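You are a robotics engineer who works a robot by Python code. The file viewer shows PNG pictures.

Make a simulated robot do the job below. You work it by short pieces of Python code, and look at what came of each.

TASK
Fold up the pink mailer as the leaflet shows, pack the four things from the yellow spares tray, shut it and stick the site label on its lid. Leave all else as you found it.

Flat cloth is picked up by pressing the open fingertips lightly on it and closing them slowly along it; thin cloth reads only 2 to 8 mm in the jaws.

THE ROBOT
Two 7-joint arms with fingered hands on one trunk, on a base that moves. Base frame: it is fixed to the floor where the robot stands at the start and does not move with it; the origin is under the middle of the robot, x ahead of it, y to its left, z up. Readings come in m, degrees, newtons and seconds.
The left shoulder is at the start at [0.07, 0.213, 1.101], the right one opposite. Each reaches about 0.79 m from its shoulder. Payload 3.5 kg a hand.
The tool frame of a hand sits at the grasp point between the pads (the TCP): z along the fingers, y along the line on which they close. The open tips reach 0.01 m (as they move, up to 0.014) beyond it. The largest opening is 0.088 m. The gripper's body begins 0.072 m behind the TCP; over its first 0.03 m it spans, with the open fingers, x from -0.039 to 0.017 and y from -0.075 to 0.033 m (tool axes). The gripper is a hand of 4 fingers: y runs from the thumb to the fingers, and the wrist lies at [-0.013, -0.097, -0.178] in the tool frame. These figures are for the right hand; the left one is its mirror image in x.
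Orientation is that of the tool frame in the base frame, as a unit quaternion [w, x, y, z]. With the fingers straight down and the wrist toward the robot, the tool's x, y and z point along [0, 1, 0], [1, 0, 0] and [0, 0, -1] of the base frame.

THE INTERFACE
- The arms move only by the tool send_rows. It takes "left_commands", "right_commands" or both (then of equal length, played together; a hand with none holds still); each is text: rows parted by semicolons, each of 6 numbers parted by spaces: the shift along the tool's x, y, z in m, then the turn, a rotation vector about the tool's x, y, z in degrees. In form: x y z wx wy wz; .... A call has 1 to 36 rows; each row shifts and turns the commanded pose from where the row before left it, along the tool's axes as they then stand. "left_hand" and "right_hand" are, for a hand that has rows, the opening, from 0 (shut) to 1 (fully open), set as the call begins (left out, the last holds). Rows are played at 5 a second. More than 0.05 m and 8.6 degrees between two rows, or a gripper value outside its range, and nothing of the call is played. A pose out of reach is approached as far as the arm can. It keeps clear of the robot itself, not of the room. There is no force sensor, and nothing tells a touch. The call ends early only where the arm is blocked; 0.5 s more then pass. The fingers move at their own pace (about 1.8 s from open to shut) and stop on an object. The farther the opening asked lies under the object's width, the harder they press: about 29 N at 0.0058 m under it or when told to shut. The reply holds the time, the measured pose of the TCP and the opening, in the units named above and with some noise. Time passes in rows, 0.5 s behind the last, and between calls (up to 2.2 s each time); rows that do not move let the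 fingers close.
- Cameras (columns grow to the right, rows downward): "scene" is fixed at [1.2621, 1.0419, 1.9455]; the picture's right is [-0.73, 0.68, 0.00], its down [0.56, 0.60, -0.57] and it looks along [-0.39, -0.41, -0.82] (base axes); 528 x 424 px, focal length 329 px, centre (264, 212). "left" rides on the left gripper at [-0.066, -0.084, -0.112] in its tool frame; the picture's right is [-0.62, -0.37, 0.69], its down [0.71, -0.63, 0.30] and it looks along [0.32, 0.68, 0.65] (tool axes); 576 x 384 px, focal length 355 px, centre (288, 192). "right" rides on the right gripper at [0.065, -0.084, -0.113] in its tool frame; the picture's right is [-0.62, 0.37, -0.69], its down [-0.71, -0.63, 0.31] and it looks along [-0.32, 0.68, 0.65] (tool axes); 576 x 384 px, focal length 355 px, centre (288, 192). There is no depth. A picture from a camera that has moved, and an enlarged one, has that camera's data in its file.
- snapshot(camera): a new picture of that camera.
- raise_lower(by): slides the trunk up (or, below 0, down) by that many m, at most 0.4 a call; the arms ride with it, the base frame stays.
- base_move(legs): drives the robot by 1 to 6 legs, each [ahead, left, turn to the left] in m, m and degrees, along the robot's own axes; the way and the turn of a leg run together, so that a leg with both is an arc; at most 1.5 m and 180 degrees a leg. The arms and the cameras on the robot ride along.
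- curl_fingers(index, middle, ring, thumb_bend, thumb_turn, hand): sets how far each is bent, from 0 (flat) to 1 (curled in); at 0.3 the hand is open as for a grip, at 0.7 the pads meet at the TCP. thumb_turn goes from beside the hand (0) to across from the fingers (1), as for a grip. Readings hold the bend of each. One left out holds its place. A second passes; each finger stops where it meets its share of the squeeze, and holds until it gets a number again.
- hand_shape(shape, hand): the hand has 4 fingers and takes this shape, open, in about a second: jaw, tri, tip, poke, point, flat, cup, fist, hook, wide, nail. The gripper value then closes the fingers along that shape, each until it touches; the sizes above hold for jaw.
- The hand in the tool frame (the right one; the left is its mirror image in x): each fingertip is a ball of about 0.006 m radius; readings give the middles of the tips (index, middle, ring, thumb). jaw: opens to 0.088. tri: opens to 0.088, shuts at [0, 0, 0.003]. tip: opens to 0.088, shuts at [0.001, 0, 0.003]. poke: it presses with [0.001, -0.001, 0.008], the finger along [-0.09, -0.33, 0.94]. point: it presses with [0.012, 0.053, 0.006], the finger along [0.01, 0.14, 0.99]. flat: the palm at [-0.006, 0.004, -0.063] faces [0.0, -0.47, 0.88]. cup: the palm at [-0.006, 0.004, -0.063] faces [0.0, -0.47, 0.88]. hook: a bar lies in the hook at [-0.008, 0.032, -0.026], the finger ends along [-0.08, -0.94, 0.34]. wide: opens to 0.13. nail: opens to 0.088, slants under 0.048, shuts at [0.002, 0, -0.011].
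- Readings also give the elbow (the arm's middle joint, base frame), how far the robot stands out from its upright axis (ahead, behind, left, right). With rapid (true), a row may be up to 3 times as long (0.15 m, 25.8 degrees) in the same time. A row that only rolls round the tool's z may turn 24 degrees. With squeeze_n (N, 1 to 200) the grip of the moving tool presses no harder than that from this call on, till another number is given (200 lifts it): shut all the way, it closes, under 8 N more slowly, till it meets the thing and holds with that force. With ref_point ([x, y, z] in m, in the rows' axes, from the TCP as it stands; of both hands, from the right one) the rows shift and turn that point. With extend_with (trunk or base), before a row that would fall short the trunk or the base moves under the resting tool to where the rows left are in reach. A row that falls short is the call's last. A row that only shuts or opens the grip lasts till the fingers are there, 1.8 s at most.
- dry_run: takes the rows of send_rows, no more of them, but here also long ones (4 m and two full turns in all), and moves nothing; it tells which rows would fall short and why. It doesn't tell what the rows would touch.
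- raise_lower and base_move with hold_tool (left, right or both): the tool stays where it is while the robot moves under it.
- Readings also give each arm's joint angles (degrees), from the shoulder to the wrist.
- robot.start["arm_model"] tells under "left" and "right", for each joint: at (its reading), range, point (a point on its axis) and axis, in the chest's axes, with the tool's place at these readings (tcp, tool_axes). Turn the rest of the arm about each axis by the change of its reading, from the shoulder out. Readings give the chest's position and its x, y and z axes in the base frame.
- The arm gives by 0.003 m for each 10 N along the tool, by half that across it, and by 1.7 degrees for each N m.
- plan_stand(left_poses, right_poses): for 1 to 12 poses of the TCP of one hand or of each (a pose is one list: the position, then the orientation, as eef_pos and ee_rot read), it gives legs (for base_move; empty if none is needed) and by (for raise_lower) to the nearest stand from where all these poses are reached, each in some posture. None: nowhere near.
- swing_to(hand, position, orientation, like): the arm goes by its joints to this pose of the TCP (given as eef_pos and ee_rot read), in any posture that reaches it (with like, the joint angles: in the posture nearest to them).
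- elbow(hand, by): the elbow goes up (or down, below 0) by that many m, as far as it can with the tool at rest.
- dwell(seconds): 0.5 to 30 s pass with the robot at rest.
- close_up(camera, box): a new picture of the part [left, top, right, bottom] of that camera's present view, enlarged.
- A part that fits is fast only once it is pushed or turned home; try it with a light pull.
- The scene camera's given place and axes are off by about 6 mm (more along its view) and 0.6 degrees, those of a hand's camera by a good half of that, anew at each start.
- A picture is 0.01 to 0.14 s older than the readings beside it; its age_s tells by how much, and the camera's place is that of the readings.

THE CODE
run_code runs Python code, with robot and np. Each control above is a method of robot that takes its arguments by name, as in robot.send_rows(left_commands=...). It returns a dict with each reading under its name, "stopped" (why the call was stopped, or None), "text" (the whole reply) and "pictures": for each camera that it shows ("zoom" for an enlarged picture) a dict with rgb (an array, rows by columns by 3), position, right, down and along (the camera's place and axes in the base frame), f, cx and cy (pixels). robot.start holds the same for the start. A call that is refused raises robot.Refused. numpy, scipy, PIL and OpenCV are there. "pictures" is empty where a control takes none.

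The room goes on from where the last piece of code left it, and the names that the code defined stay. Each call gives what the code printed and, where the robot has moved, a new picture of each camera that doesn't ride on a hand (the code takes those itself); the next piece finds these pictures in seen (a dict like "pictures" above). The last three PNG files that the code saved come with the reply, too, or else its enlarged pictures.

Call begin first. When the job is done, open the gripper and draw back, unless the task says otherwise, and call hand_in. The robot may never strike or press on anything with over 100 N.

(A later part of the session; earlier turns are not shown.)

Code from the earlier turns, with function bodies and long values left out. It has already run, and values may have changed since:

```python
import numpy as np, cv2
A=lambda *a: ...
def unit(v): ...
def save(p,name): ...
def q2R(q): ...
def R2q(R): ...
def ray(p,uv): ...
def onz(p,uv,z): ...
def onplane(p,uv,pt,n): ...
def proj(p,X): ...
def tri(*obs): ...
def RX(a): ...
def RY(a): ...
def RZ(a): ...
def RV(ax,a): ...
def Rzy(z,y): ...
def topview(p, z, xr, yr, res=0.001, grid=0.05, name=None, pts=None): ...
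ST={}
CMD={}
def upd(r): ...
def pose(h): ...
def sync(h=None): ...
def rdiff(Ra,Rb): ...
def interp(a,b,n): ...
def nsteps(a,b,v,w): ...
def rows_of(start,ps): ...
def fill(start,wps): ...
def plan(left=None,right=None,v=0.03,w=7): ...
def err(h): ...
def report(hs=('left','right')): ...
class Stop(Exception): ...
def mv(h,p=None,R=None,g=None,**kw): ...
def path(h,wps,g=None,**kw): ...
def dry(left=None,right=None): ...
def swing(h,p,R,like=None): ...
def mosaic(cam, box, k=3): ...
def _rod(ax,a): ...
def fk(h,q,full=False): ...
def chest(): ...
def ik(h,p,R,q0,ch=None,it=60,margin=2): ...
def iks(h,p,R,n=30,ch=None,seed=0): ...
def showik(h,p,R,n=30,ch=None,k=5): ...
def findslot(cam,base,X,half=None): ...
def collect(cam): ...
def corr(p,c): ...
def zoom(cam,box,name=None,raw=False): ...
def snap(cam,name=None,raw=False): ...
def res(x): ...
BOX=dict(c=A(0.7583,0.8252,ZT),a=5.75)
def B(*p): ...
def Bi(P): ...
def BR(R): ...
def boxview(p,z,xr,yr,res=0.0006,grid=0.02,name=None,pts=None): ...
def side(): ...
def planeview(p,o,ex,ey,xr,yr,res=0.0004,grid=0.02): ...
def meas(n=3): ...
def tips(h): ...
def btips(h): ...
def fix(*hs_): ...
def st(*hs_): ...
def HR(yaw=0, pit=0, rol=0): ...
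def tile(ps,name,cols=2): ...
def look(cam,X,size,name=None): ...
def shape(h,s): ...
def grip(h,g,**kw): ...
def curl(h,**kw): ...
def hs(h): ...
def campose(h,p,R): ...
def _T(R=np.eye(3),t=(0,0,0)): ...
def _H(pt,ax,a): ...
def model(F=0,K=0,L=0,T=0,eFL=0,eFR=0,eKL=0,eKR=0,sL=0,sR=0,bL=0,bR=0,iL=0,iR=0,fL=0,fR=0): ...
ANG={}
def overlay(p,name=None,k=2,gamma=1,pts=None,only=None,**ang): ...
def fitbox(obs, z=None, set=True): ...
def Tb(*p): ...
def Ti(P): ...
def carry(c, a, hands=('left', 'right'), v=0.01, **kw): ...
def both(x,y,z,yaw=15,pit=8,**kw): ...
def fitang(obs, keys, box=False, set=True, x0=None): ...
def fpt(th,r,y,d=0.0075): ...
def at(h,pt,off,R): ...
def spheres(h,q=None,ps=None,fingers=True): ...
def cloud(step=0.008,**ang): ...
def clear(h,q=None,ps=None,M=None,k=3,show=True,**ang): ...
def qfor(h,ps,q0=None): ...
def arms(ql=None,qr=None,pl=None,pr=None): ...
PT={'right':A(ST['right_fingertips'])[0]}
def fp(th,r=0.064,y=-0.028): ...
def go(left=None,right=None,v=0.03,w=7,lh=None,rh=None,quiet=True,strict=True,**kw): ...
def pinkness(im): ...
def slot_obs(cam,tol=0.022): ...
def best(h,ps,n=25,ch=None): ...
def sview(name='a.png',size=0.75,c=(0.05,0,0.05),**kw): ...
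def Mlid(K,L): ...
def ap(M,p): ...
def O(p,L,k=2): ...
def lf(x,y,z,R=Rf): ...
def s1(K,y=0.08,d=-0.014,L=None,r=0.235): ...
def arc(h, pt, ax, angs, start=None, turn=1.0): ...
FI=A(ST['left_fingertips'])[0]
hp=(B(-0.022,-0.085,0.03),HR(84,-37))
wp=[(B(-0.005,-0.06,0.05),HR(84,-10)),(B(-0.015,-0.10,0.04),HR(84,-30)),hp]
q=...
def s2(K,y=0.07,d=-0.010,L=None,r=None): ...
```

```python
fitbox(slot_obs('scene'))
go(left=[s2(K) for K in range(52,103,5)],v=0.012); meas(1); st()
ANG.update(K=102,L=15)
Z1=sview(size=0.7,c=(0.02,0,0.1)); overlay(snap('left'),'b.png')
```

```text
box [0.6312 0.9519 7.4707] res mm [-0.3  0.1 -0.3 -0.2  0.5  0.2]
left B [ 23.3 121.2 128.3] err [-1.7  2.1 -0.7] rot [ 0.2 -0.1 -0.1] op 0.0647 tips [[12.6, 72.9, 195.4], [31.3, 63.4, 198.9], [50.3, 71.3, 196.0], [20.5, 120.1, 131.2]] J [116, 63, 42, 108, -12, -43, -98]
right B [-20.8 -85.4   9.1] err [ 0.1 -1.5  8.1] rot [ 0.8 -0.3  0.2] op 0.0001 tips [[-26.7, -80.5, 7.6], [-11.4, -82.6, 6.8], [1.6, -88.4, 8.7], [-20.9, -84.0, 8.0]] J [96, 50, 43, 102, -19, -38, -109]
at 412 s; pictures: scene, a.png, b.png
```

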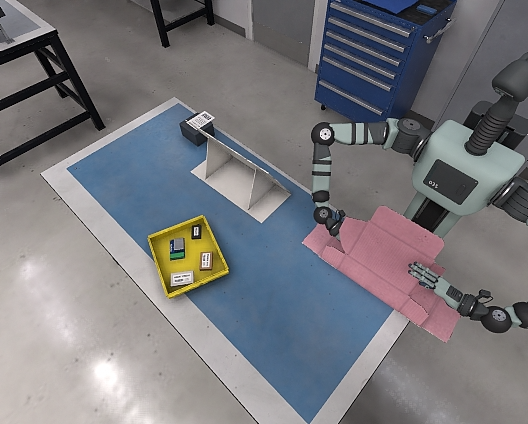

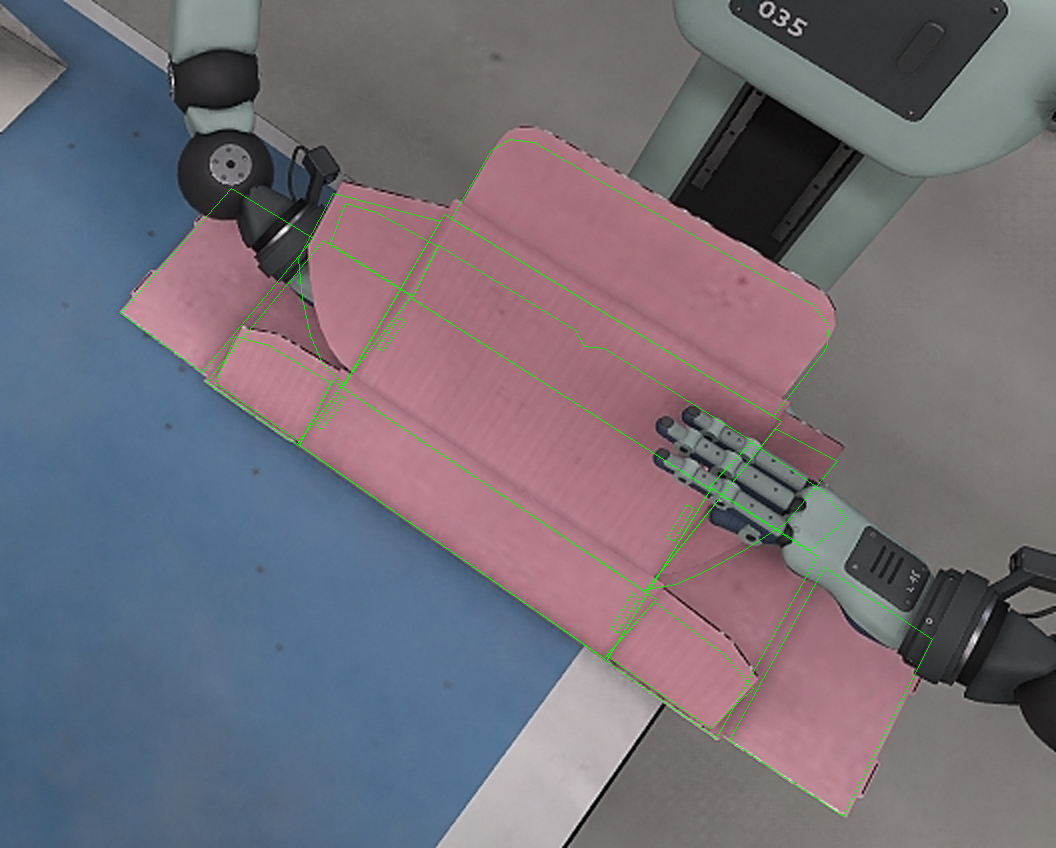

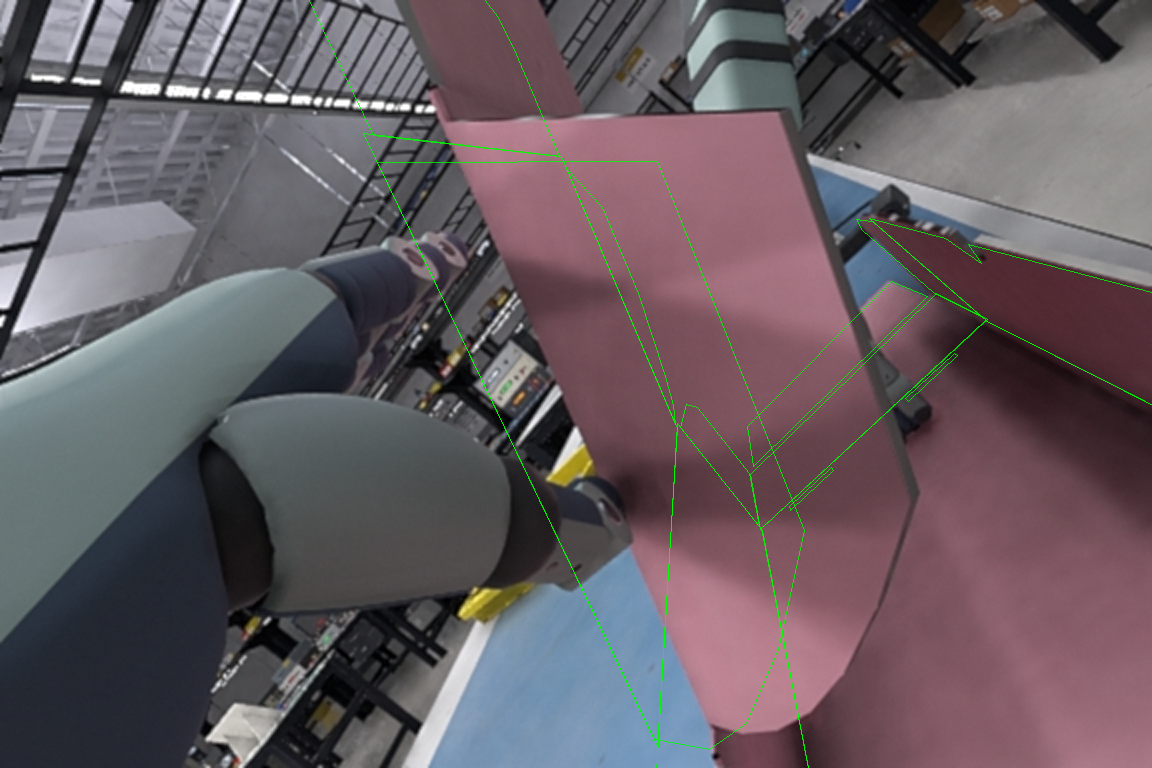

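```python
fitang(O(Z1,[(243,326,'eKR',2),(755,675,'eKL',2),(455,201,'L',1),(786,398,'L',2),(341,182,'fR',5)]),['K','L'])
hs('left'); clear('right'); clear('right',K=119,L=12)
```

```text
{'K': 113.4, 'L': 5.2} [] res [ 0.7  1.4  2.5  1.1  1.2  0.2  2.5  4.2  3.3 -0.1]
left fingers 0.0647 [0.0, 0.0, 0.0, 0.87, 0.84] [[-10.5, 80.1, -20.6], [8.3, 89.6, -17.2], [27.2, 81.6, -20.0], [-2.8, 2.7, -1.5]]
right [('cam', 'eFR', 14), ('thenar', 'sR', 22), ('flange', 'eFR', 25)]
right [('palm', 'L', 13), ('palm', 'fR', 13), ('cam', 'eFR', 14)]
at 412 s; pictures: none, as the robot has not moved
```

```python
go(left=arc('left',(0.079,0,0),(0,-1,0),(3,6),turn=0.5),v=0.008); meas(1); st()
ANG.update(K=119,L=6)
Z1=sview('a.png',size=0.7,c=(0.02,0,0.1))
go(left=arc('left',(0.079,0,0),(0,-1,0),range(-4,-53,-4),turn=0.2),v=0.012); meas(2); st()
ANG.update(K=90,L=0)
Z2=sview('b.png',size=0.7,c=(0.02,0,0.1))
```

```text
left B [ 10.5 120.8 121.5] err [-1.3  1.7 -1.1] rot [ 0.3 -0.  -0.1] op 0.0647 tips [[-2.9, 71.9, 187.8], [14.9, 62.8, 192.3], [33.9, 70.7, 190.4], [7.6, 119.6, 124.2]] J [118, 65, 40, 112, -11, -41, -103]
right B [-20.8 -85.4   9.1] err [ 0.1 -1.5  8.1] rot [ 0.8 -0.3  0.2] op 0.0001 tips [[-26.7, -80.5, 7.6], [-11.4, -82.6, 6.8], [1.6, -88.4, 8.7], [-20.9, -84.0, 8.0]] J [96, 50, 43, 102, -19, -38, -109]
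left B [132.2 120.4 127. ] err [-2.1  1.3 -1.5] rot [ 0.2 -0.2 -0.1] op 0.0667 tips [[131.2, 71.3, 196.5], [149.1, 62.6, 196.0], [167.5, 70.5, 190.7], [127.2, 119.3, 131.1]] J [98, 46, 57, 72, -21, -60, -79]
right B [-20.8 -85.3   9.1] err [ 0.2 -1.4  8.1] rot [ 0.8 -0.3  0.2] op 0.0001 tips [[-26.7, -80.4, 7.6], [-11.3, -82.5, 6.8], [1.6, -88.3, 8.7], [-20.9, -83.9, 8.0]] J [96, 50, 43, 102, -19, -38, -110]
at 418 s; pictures: scene, a.png, b.png
```

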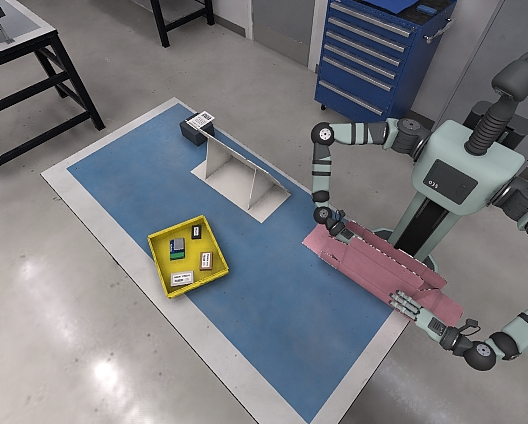

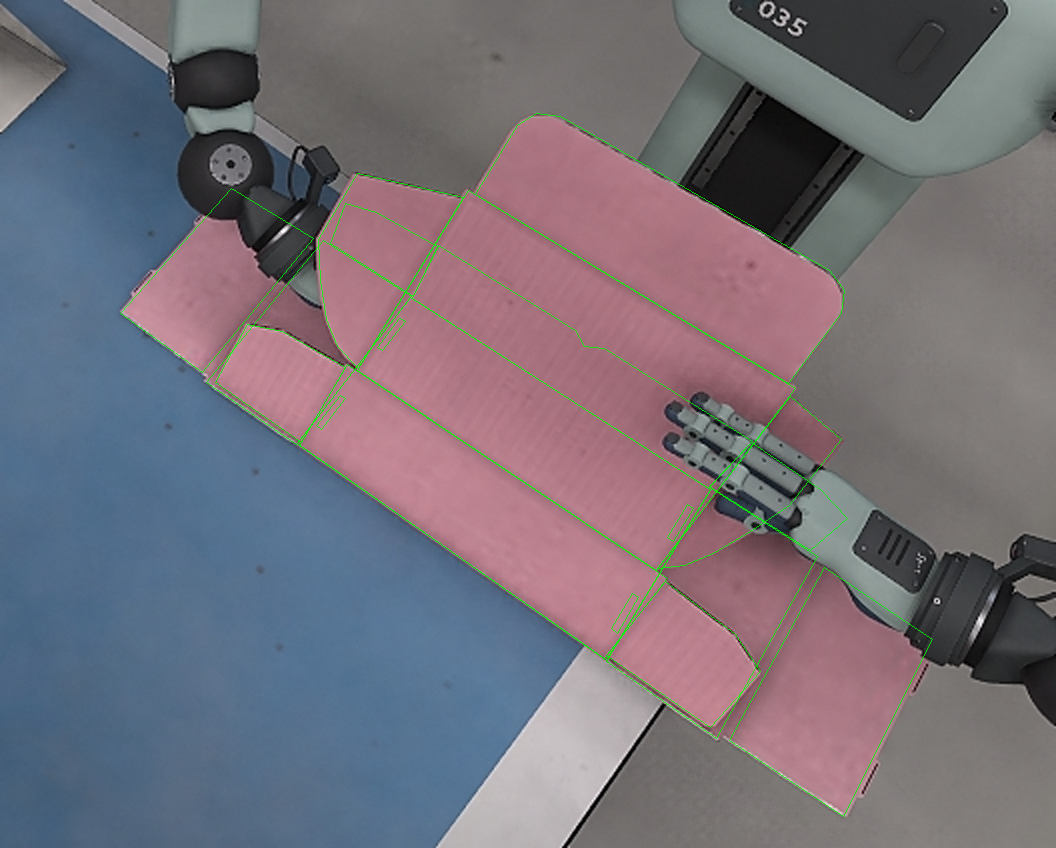

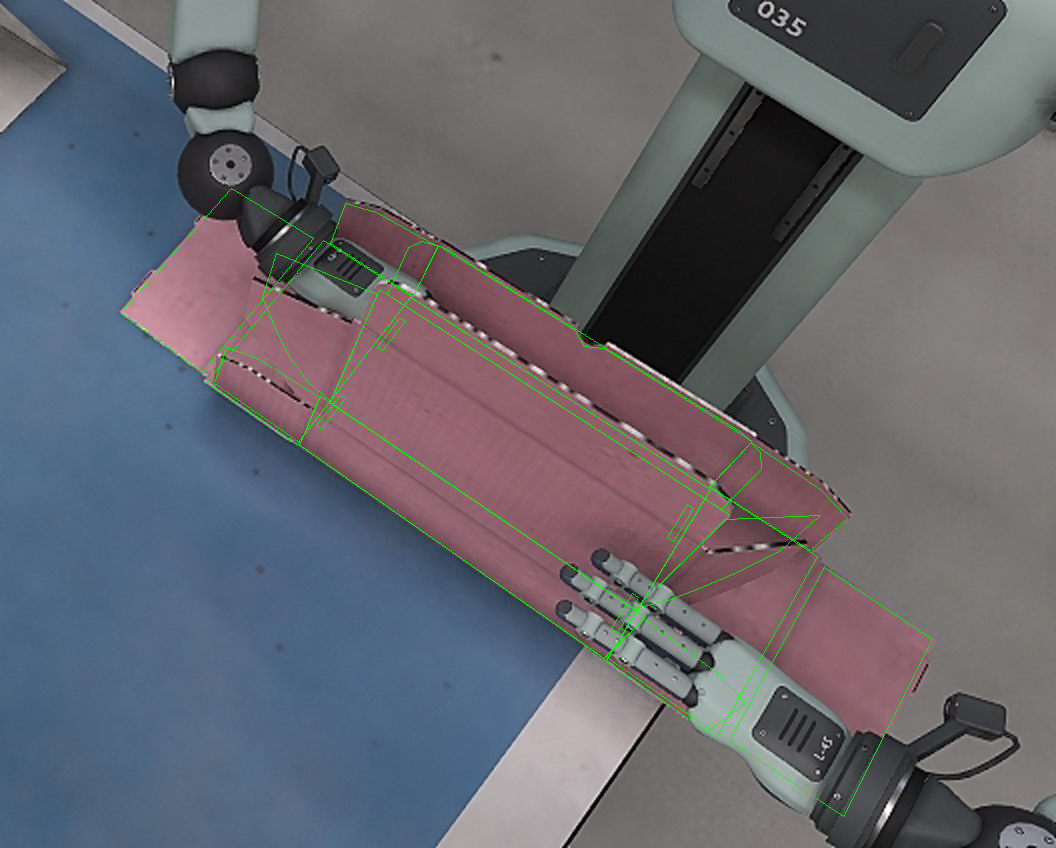

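```python
fitang(O(Z2,[(219,355,'eKR',2),(255,277,'fR',5),(357,322,'L',1),(708,552,'L',2)]),['K','L'])
clear('right',K=126,L=7)
go(left=arc('left',(0.079,0,0),(0,-1,0),list(range(4,53,4))+[55,58],turn=0.2),v=0.012); meas(1); st()
ANG.update(K=125,L=6)
Z1=sview('a.png',size=0.7,c=(0.02,0,0.1))
go(left=arc('left',(0.079,0,0),(0,-1,0),range(-4,-57,-4),turn=0.2),v=0.012); meas(2); st()
ANG.update(K=89,L=0)
Z2=sview('b.png',size=0.7,c=(0.02,0,0.1))
```

```text
{'K': 82.5, 'L': 1.4} [] res [ 0.5  0.1  0.5  1.5 -0.5 -0.8 -0.  -0.4]
right [('palm', 'fR', 4), ('palm', 'L', 4), ('flange', 'fR', 10)]
left B [ -1.2 123.2 113.4] err [-0.6  4.1 -1.5] rot [-0.   0.   0.2] op 0.0708 tips [[-16.3, 75.0, 179.5], [2.0, 65.7, 184.6], [21.1, 73.6, 183.0], [-4.2, 124.8, 111.7]] J [119, 66, 37, 115, -11, -39, -106]
right B [-20.8 -85.2   9.1] err [ 0.2 -1.3  8.1] rot [ 0.8 -0.3  0.2] op 0.0001 tips [[-26.7, -80.3, 7.6], [-11.3, -82.4, 6.8], [1.6, -88.2, 8.7], [-20.9, -83.8, 8.0]] J [96, 50, 43, 102, -19, -38, -109]
left B [127.1 121.  129.9] err [-2.7  1.9 -0.4] rot [ 0.2 -0.4  0.1] op 0.0736 tips [[124.7, 72.5, 197.4], [143.6, 63.2, 199.0], [162.0, 71.2, 193.9], [122.2, 123.8, 126.2]] J [100, 47, 55, 74, -22, -59, -79]
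right B [-20.8 -85.1   9.1] err [ 0.2 -1.2  8.1] rot [ 0.8 -0.4  0.1] op 0.0001 tips [[-26.7, -80.2, 7.6], [-11.3, -82.3, 6.8], [1.6, -88.1, 8.8], [-20.9, -83.7, 8.0]] J [96, 50, 43, 102, -19, -38, -110]
at 426 s; pictures: scene, a.png, b.png
```

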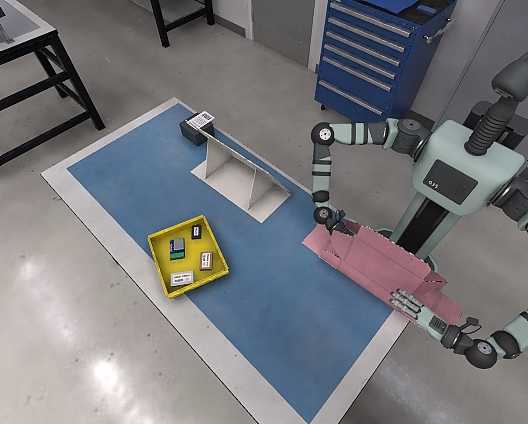

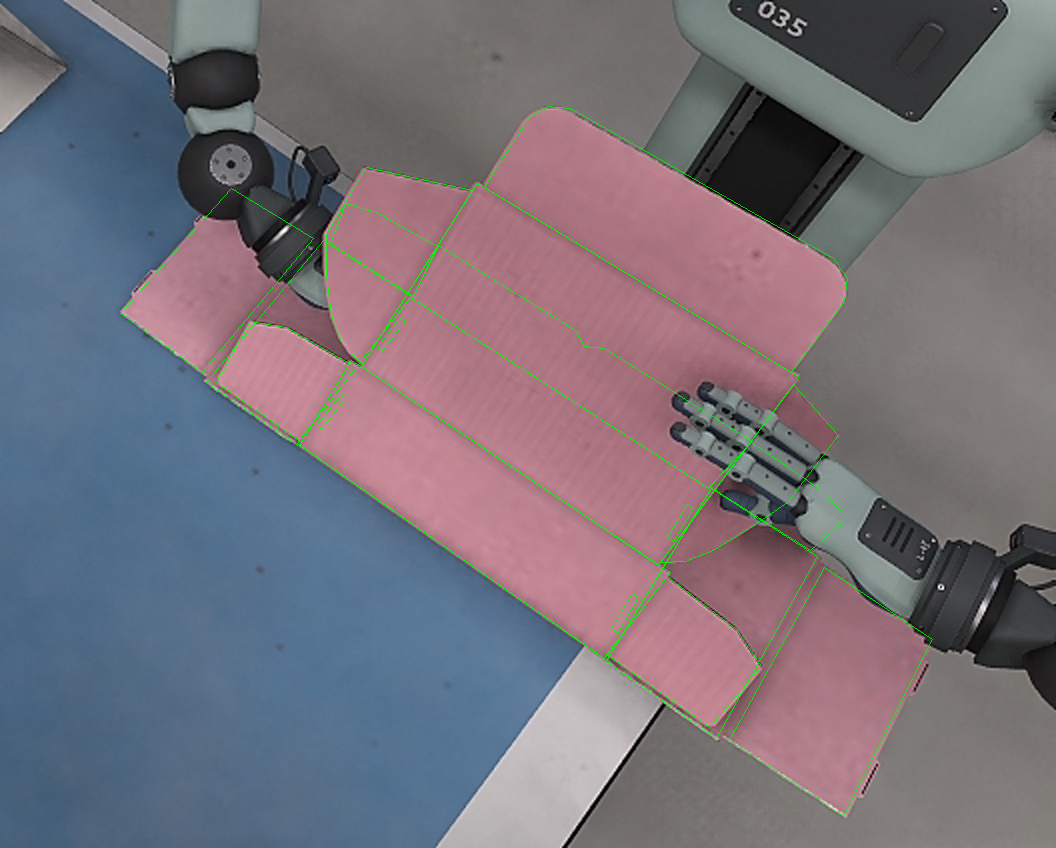

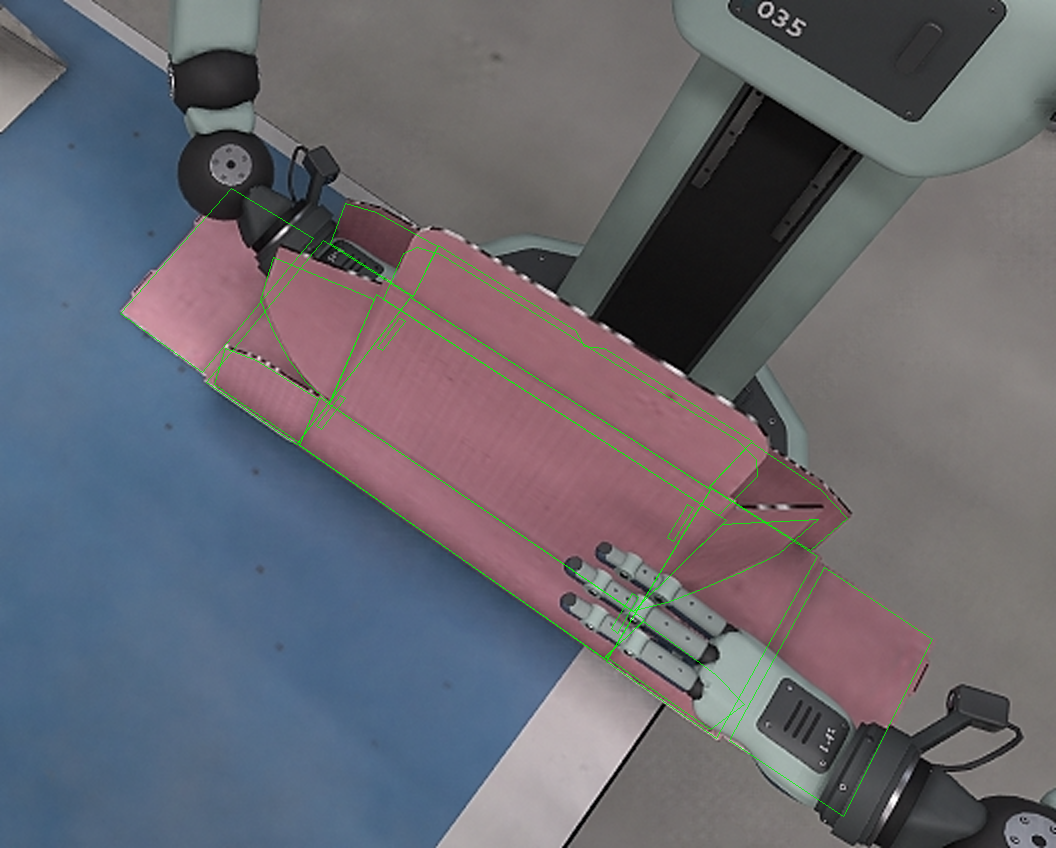

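```python
ANG.update(K=89.5,L=1.5)
go(left=[(CMD['left'][0]+RZ(BOX['a'])@A(0.0,0.10,0.0),None),(B(0.08,0.30,0.10),HR(-85,-30))],right=[(CMD['right'][0]+A(0,0,0.03),None),(B(-0.012,-0.085,0.045),HR(84,-20))],v=0.02)
shape('left','point')
go(right=[(B(-0.005,-0.04,0.05),HR(75,0)),(B(-0.003,-0.015,0.03),HR(72,0))],rh=0.9,squeeze_n=200); fix('left','right'); hs('left'); PT['left']=A(ST['left_fingertips'])[0]
fitbox(slot_obs('scene')+slot_obs('right')+slot_obs('left'),set=False)
mv('right',B(-0.003,-0.015,0.003),v=0.006); meas(1); st(); clear('right')
def earp(h,sx,a,r=0.058,z=0.03,d=0.0075,yaw=None,pit=-35):
    sy=1 if h=='left' else -1; t=np.radians(a)
    p=(sx*(0.079-r*np.sin(t)+d*np.cos(t)), sy*(0.12+r*np.cos(t)+d*np.sin(t)), z)
    if yaw is None: yaw=np.interp(a,[0,70],[88,84]) if sx>0 else np.interp(a,[0,70],[72,82])
    return at(h,p,PT[h],HR(-sy*yaw,pit))
for sx,k in((1,'eKL'),(-1,'eFL')):
    q=None
    for a in(-10,30,60,90,122):
        ps=earp('left',sx,a); q=qfor('left',ps,q); print(sx,a,np.round(q),end=' '); clear('left',q,ps,**{k:max(a,0)})
arms(q,None,ps,None)
Z1=sview(size=0.7,c=(0.02,0,0.1)); overlay(snap('left'),'b.png')
```

```text
left point 0.0806 [0.3, 1.0, 1.0, 0.99, 0.88] [[-11.5, 51.4, -0.3], [8.2, -6.1, -48.2], [20.8, -8.1, -52.1], [-13.9, 26.0, -23.4]]
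box [0.6336 0.9541 9.024 ] res mm [ 1.   0.3 -1.5 -0.1 -3.1  2.8  1.5 -2.7]
left B [ 78.9 301.4 100.7] err [-1.1  1.4  0.7] rot [ 0.3  0.  -0.1] op 0.0806 tips [[71.2, 256.1, 126.4], [84.6, 331.2, 139.5], [96.8, 335.9, 141.9], [66.0, 289.3, 133.9]] J [125, 64, 23, 81, -19, -67, -95]
right B [ -1.9 -13.    9.2] err [1.1 2.  6.2] rot [ 0.8 -0.5 -0.3] op 0.0789 tips [[7.1, 32.0, 5.3], [20.4, 27.2, 6.1], [34.3, 23.3, 9.9], [-16.4, -57.6, 6.8]] J [116, 23, 44, 112, 12, -5, -79]
right [('cam', 'F', 29), ('palm', 'L', 43), ('palm', 'K', 43)]
1 -10 [ 87.  52.  48.  66. -31. -63. -93.] left [('thenar', 'iL', 25), ('palm', 'eKL', 37), ('palm', 'iL', 46)]
1 30 [ 97.  58.  35.  82. -31. -54. -98.] left [('thenar', 'iL', 15), ('palm', 'iL', 34), ('palm', 'eKL', 42)]
1 60 [ 103.   60.   29.   92.  -28.  -47. -103.] left [('thenar', 'iL', 15), ('palm', 'iL', 32), ('flange', 'iL', 37)]
1 90 [ 105.   58.   28.   98.  -27.  -40. -104.] left [('thenar', 'iL', 15), ('thenar', 'sL', 25), ('cam', 'iL', 27)]
1 122 [ 103.   54.   30.   99.  -28.  -36. -103.] left [('thenar', 'sL', 15), ('thenar', 'iL', 17), ('cam', 'iL', 22)]
-1 -10 [ 161.   77.  -38.  127.  -21.  -30. -125.] left [('thenar', 'iL', 39), ('palm', 'eFL', 40), ('palm', 'iL', 45)]
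-1 30 [ 160.   91.  -15.  118.    7.  -36. -127.] left [('thenar', 'iL', 15), ('palm', 'iL', 34), ('palm', 'eFL', 44)]
IK fails 0.0242
-1 60 [ 168.  114.    3.  113.   47.  -34. -139.] left [('thenar', 'iL', 15), ('palm', 'iL', 32), ('flange', 'iL', 37)]
IK fails 0.047
-1 90 [ 168.  116.    3.  115.   47.  -31. -138.] left [('thenar', 'iL', 15), ('thenar', 'sL', 25), ('flange', 'iL', 31)]
IK fails 0.0555
-1 122 [ 168.  120.    2.  119.   47.  -25. -137.] left [('thenar', 'sL', 15), ('thenar', 'iL', 17), ('J7', 'iL', 30)]
arms 127 ('palm', 'palm')
at 436 s; pictures: scene, a.png, b.png
```

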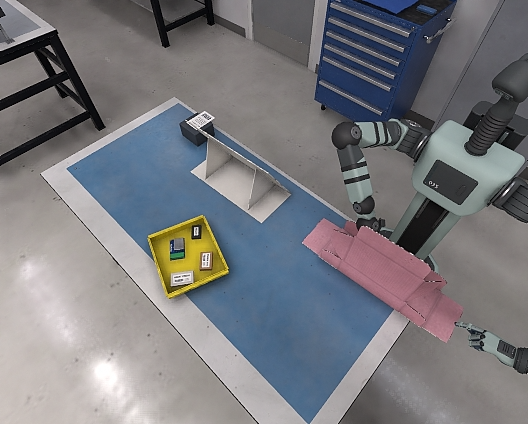

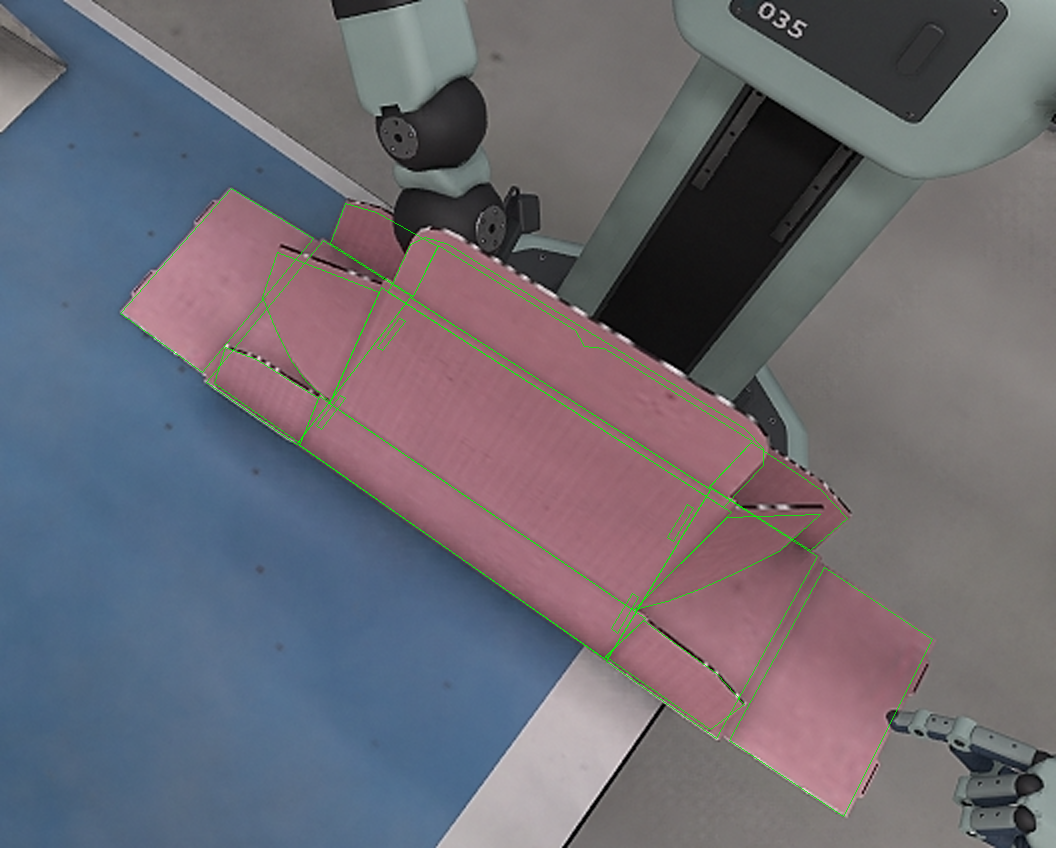

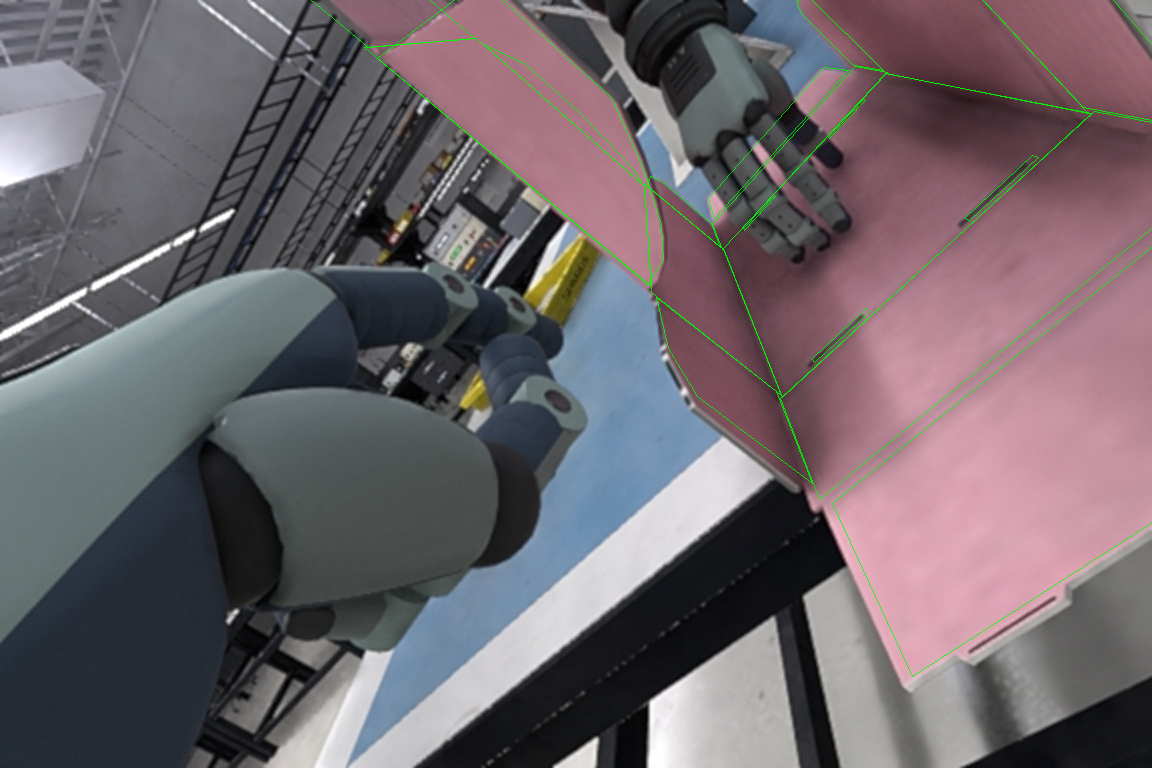

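```python
go(left=[earp('left',1,-14,0.11,0.05),earp('left',1,-12)],v=0.02); meas(1); st('left'); clear('left')
go(left=[earp('left',1,a) for a in range(-5,119,8)]+[earp('left',1,120)],v=0.01); meas(1); st()
ANG['eKL']=118
a=overlay(snap('left'),k=1); b=overlay(snap('right'),k=1)
go(left=[earp('left',1,a) for a in range(112,55,-8)]+[earp('left',1,56,0.06,0.07,0.04)],v=0.01); meas(1)
ANG['eKL']=90
tile([a,b,overlay(snap('left'),k=1),overlay(snap('right'),k=1)],'a.png'); PRt=snap('right'); overlay(PRt,'b.png')
```

```text
left B [109.4 217.9   0.6] err [1.  0.4 0.3] rot [0.2 0.1 0.1] op 0.0806 tips [[99.5, 175.5, 30.2], [116.5, 250.7, 36.7], [128.9, 255.1, 38.7], [95.9, 209.4, 34.7]] J [87, 52, 48, 67, -30, -63, -94]
left [('thenar', 'iL', 26), ('palm', 'eKL', 36), ('palm', 'iL', 46)]
left B [ 32.6 140.9  -0.4] err [ 0.6  0.5 -0.7] rot [ 0.2 -0.1  0. ] op 0.0 tips [[25.9, 97.1, 28.1], [37.3, 174.1, 35.7], [49.4, 179.2, 37.8], [19.6, 131.4, 33.6]] J [103, 56, 31, 100, -26, -35, -105]
right B [ -2.7 -12.7   9.6] err [0.3 2.3 6.6] rot [ 0.8 -0.4 -0.1] op 0.0797 tips [[6.2, 31.7, 6.9], [20.3, 27.9, 8.1], [33.4, 23.6, 10.3], [-17.0, -56.6, 6.2]] J [116, 23, 44, 112, 12, -5, -79]
at 448 s; pictures: scene, a.png, b.png
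```

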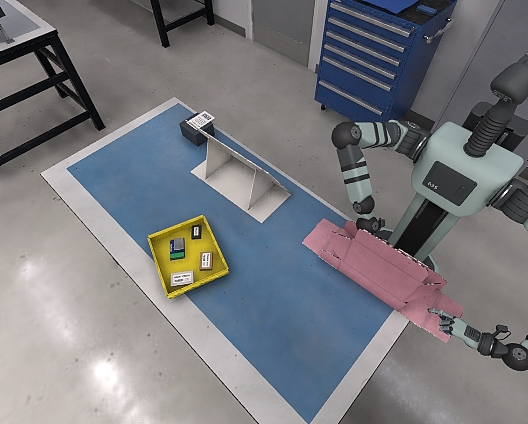

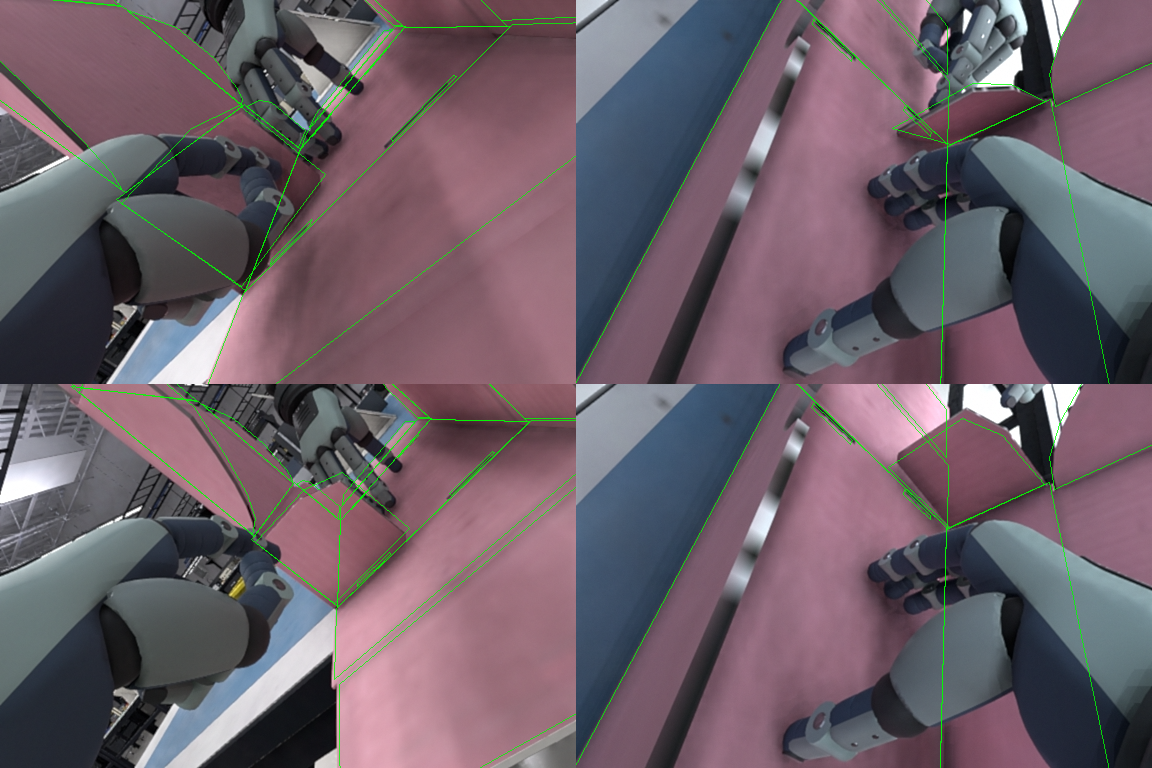

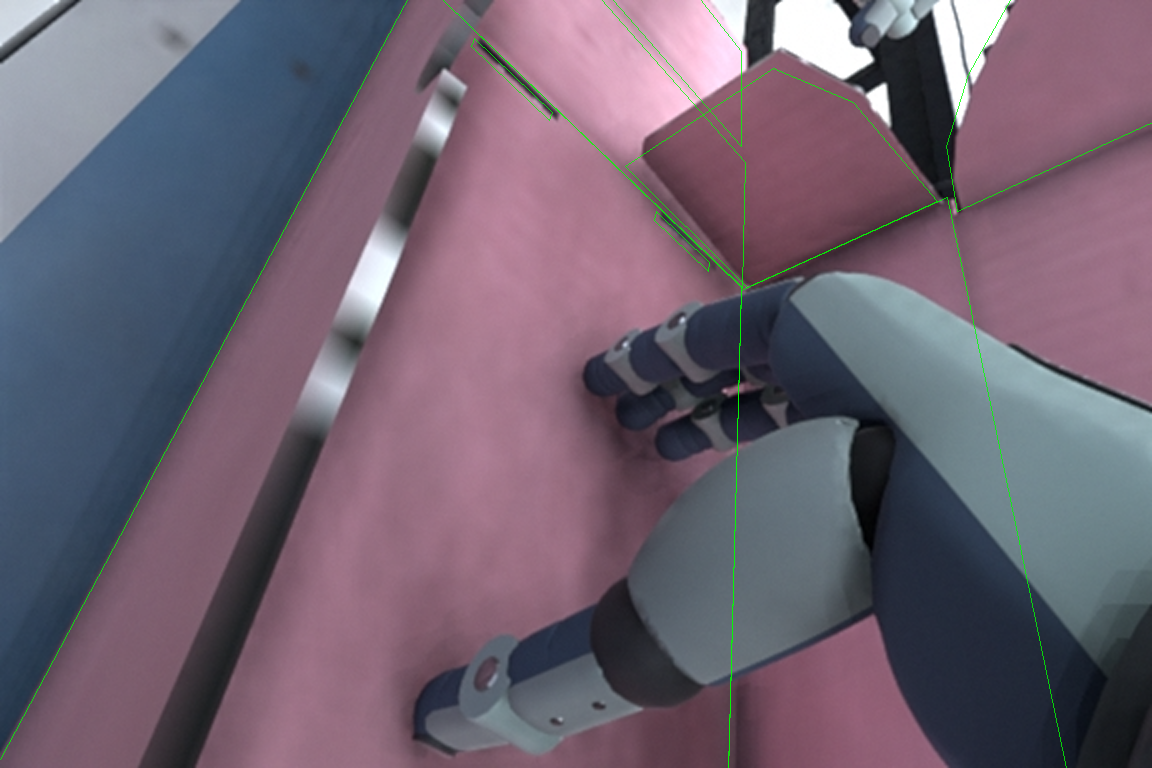

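```python
fitang(O(PRt,[(782,52,'eKL',2),(645,145,'eKL',1)]),['eKL'])
go(left=[earp('left',1,60)]+[earp('left',1,a) for a in range(72,129,8)]+[earp('left',1,130)],v=0.01); meas(1)
go(left=[earp('left',1,a) for a in range(122,65,-8)]+[earp('left',1,60,0.06,0.07,0.04)],v=0.01); meas(1)
ANG['eKL']=90; PRt=snap('right'); overlay(PRt,'b.png')
for yaw0,yaw1 in((50,70),(35,60)):
    for a in(-10,30,60,90,130):
        ps=earp('left',-1,a,yaw=np.interp(a,[0,100],[yaw0,yaw1])); q=best('left',ps,10); print(a,np.round(q) if q is not None else None,end=' ')
        if q is not None: clear('left',q,ps,eFL=max(a,0))
```

```text
{'eKL': 79.6} [] res [-2.2 -2.2 -4.9 -0.4]
-10 [  65.  105.   55.  142.  -19.  -10. -134.] left [('palm', 'eFL', 48), ('palm', 'iL', 62), ('thenar', 'iL', 69)]
30 [  74.   99.   60.  133.  -10.  -14. -125.] left [('thenar', 'iL', 27), ('palm', 'iL', 40), ('palm', 'eFL', 50)]
60 [  76.   91.   64.  127.   -6.  -17. -121.] left [('thenar', 'iL', 15), ('palm', 'iL', 32), ('flange', 'iL', 35)]
90 [  78.   83.   64.  123.   -4.  -19. -120.] left [('thenar', 'iL', 15), ('thenar', 'sL', 22), ('flange', 'iL', 31)]
130 [  78.   78.   64.  125.   -5.  -13. -119.] left [('thenar', 'sL', 15), ('thenar', 'table', 18), ('thenar', 'iL', 22)]
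no IK
-10 None 30 [  63.   98.   57.  142.  -27.    2. -132.] left [('thenar', 'iL', 42), ('palm', 'iL', 47), ('palm', 'eFL', 54)]
60 [  71.   93.   60.  135.  -17.   -2. -124.] left [('thenar', 'iL', 18), ('thenar', 'sL', 34), ('palm', 'iL', 35)]
90 [  73.   86.   64.  130.  -11.   -5. -121.] left [('thenar', 'iL', 15), ('thenar', 'sL', 19), ('flange', 'iL', 32)]
130 [  73.   80.   64.  132.  -12.    0. -122.] left [('thenar', 'sL', 15), ('thenar', 'table', 18), ('palm', 'eFL', 22)]
at 456 s; pictures: scene, b.png
```

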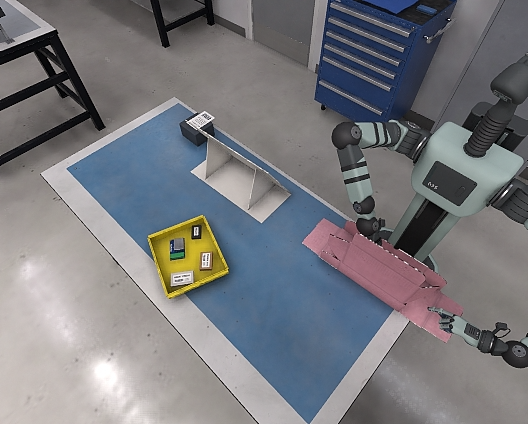

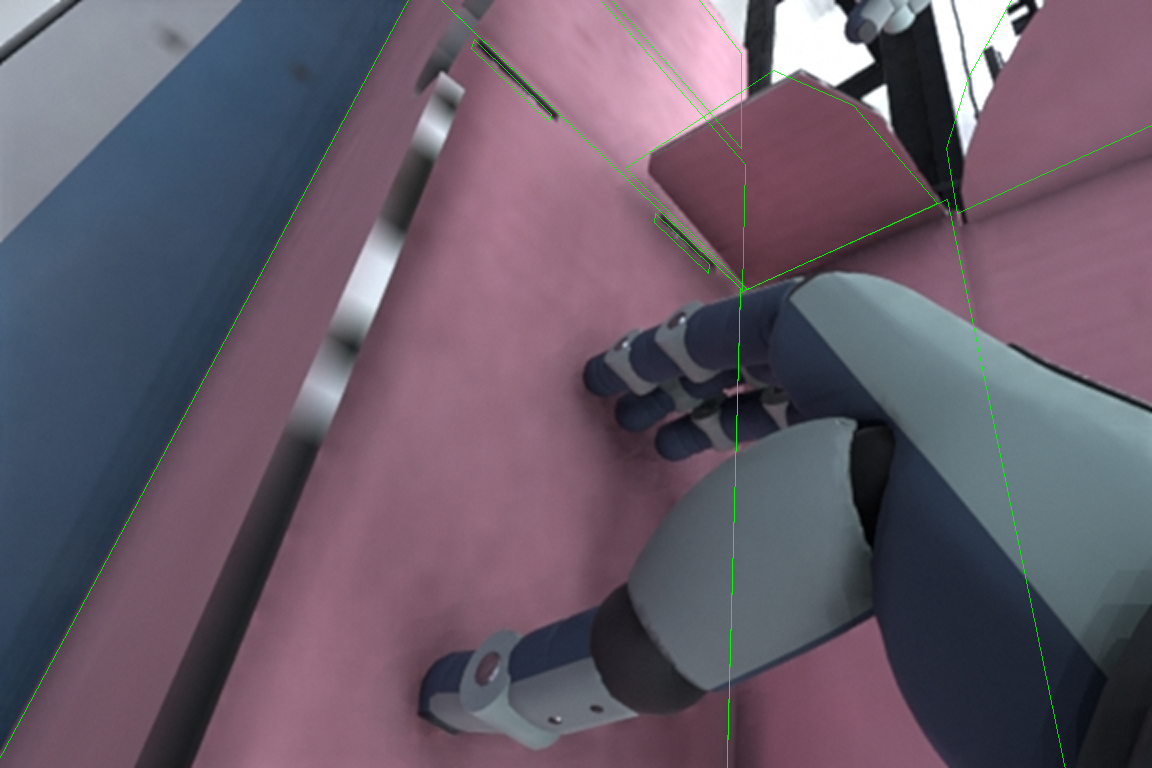

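```python
fitang(O(PRt,[(801,72,'eKL',2),(651,160,'eKL',1),(962,215,'L',3)]),['eKL','K'])
go(right=[(B(-0.003,-0.015,0.04),None),(B(-0.01,-0.03,0.15),HR(60))],left=[(B(0.03,0.26,0.12),HR(-75,-20))],v=0.02)
go(right=[(B(-0.02,-0.04,0.17),None)])
r=upd(robot.base_move(legs=[[-0.09,-0.02,3]])); sync(); print(ST['robot x, y, heading'],r['stopped']); st()
Z1=sview(size=0.7,c=(0.02,0,0.1)); PL=snap('left'); overlay(PL,'b.png')
```

```text
{'eKL': 89.7, 'K': 84.8} [] res [-0.1 -0.5 -4.  -0.1 -1.5  5.3]
[0.1084, 0.9039, 4.9] None
left B [-73.  269.1 119.3] err [0. 0. 0.] rot [0. 0. 0.] op 0.0807 tips [[-68.9, 218.0, 136.7], [-71.9, 292.5, 162.6], [-60.9, 299.4, 165.6], [-81.2, 249.0, 150.1]] J [162, 65, 1, 110, 6, -43, -100]
right B [-106.5  -28.9  169.5] err [0. 0. 0.] rot [0. 0. 0.] op 0.0792 tips [[-91.0, 13.7, 165.9], [-78.0, 7.8, 166.7], [-65.3, 1.6, 169.2], [-127.4, -70.1, 168.1]] J [143, 32, 52, 120, 26, -18, -57]
at 461 s; pictures: scene, a.png, b.png
```

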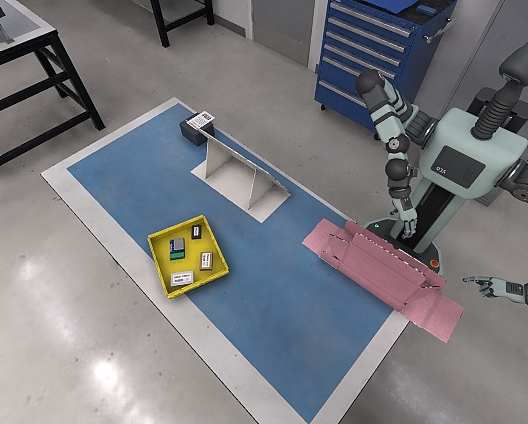

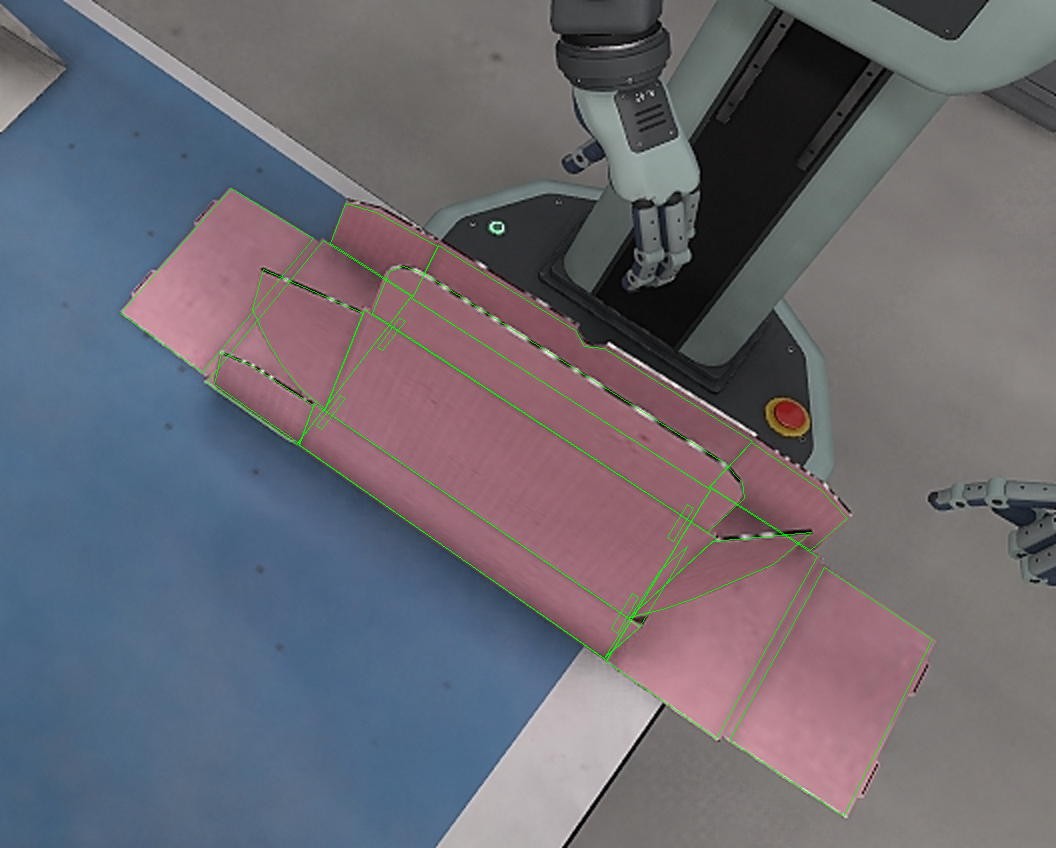

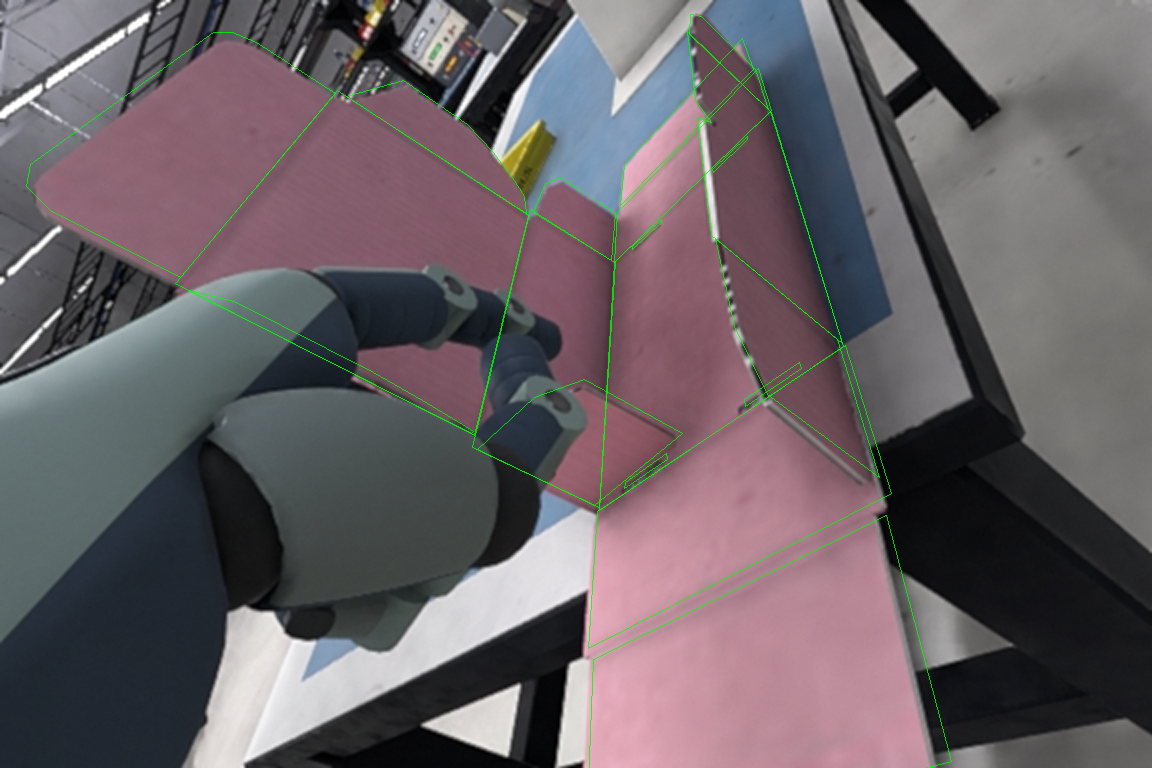

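```python
def fe(h,a,**k): return earp(h,-1,a,yaw=np.interp(a,[0,100],[62,78]),**k)
ps=fe('left',-16,r=0.075,z=0.11); q=best('left',ps); print(np.round(q))
swing('left',*ps,like=q)
go(right=[(B(-0.01,-0.02,0.13),HR(72)),(B(-0.003,-0.015,0.03),HR(72))],v=0.025); fix('left','right')
mv('right',B(-0.003,-0.015,0.003),v=0.006)
dry(left=[fe('left',a) for a in(-14,30,60,90,128)])
go(left=[fe('left',-14)],v=0.02); meas(1); st(); clear('left'); clear('right')
go(left=[fe('left',a) for a in range(-5,124,8)]+[fe('left',128)],v=0.01); meas(1); st()
a=overlay(snap('left'),k=1,eFL=126); b=overlay(snap('right'),k=1,eFL=126)
go(left=[fe('left',a) for a in range(120,65,-8)]+[fe('left',60,r=0.06,z=0.07,d=0.04)],v=0.01); meas(1)
ANG['eFL']=90
tile([a,b,overlay(snap('left'),k=1),overlay(snap('right'),k=1)],'a.png'); Z1=sview('b.png',size=0.5,c=(0.0,0.08,0.05))
```

```text
[  91.   97.   73.  126.   12.  -26. -111.]
left pos [0.4854 1.1673 0.923 ] err mm [-0.1  0.1  0.7] rot [ 0.2 -0.1  0.1] open 0.0807 J [96, 98, 69, 126, 13, -26, -111]
every row is in reach
left fingertips at the last pose, as now bent (base frame): [[0.591, 1.036, 0.871], [0.585, 1.113, 0.877], [0.595, 1.122, 0.88], [0.577, 1.068, 0.875]]
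left B [-111.5  214.9    0.4] err [-1.6 -2.   0.1] rot [ 0.2 -0.2  0.2] op 0.0807 tips [[-101.4, 171.0, 30.3], [-119.8, 247.5, 36.5], [-110.5, 256.8, 38.6], [-120.1, 201.3, 34.4]] J [87, 87, 56, 119, -4, -23, -118]
right B [ -2.1 -12.8  10.6] err [0.9 2.2 7.6] rot [ 1.2 -0.7  0.2] op 0.0781 tips [[6.5, 31.7, 8.3], [20.6, 26.8, 7.1], [33.8, 23.7, 11.7], [-16.0, -56.7, 7.2]] J [112, 18, 44, 90, 11, -18, -80]
left [('palm', 'eFL', 41), ('palm', 'iL', 60), ('thenar', 'iL', 60)]
right [('cam', 'F', 30), ('cam', 'eFR', 44), ('thenar', 'F', 46)]
left B [-26.1 133.    0.8] err [ 0.1 -0.6  0.5] rot [ 0.1 -0.1  0.2] op 0.0807 tips [[-28.4, 88.9, 31.1], [-25.0, 166.6, 36.8], [-13.5, 173.1, 38.9], [-38.0, 122.4, 34.9]] J [83, 59, 66, 96, -3, -34, -112]
right B [ -3.9 -14.    9.1] err [-0.9  1.   6.1] rot [ 0.8 -0.5  0.1] op 0.0749 tips [[4.8, 30.5, 6.4], [18.4, 27.1, 6.1], [32.1, 22.5, 9.8], [-17.2, -56.2, 7.1]] J [112, 18, 44, 90, 11, -18, -80]
at 482 s; pictures: scene, a.png, b.png
```

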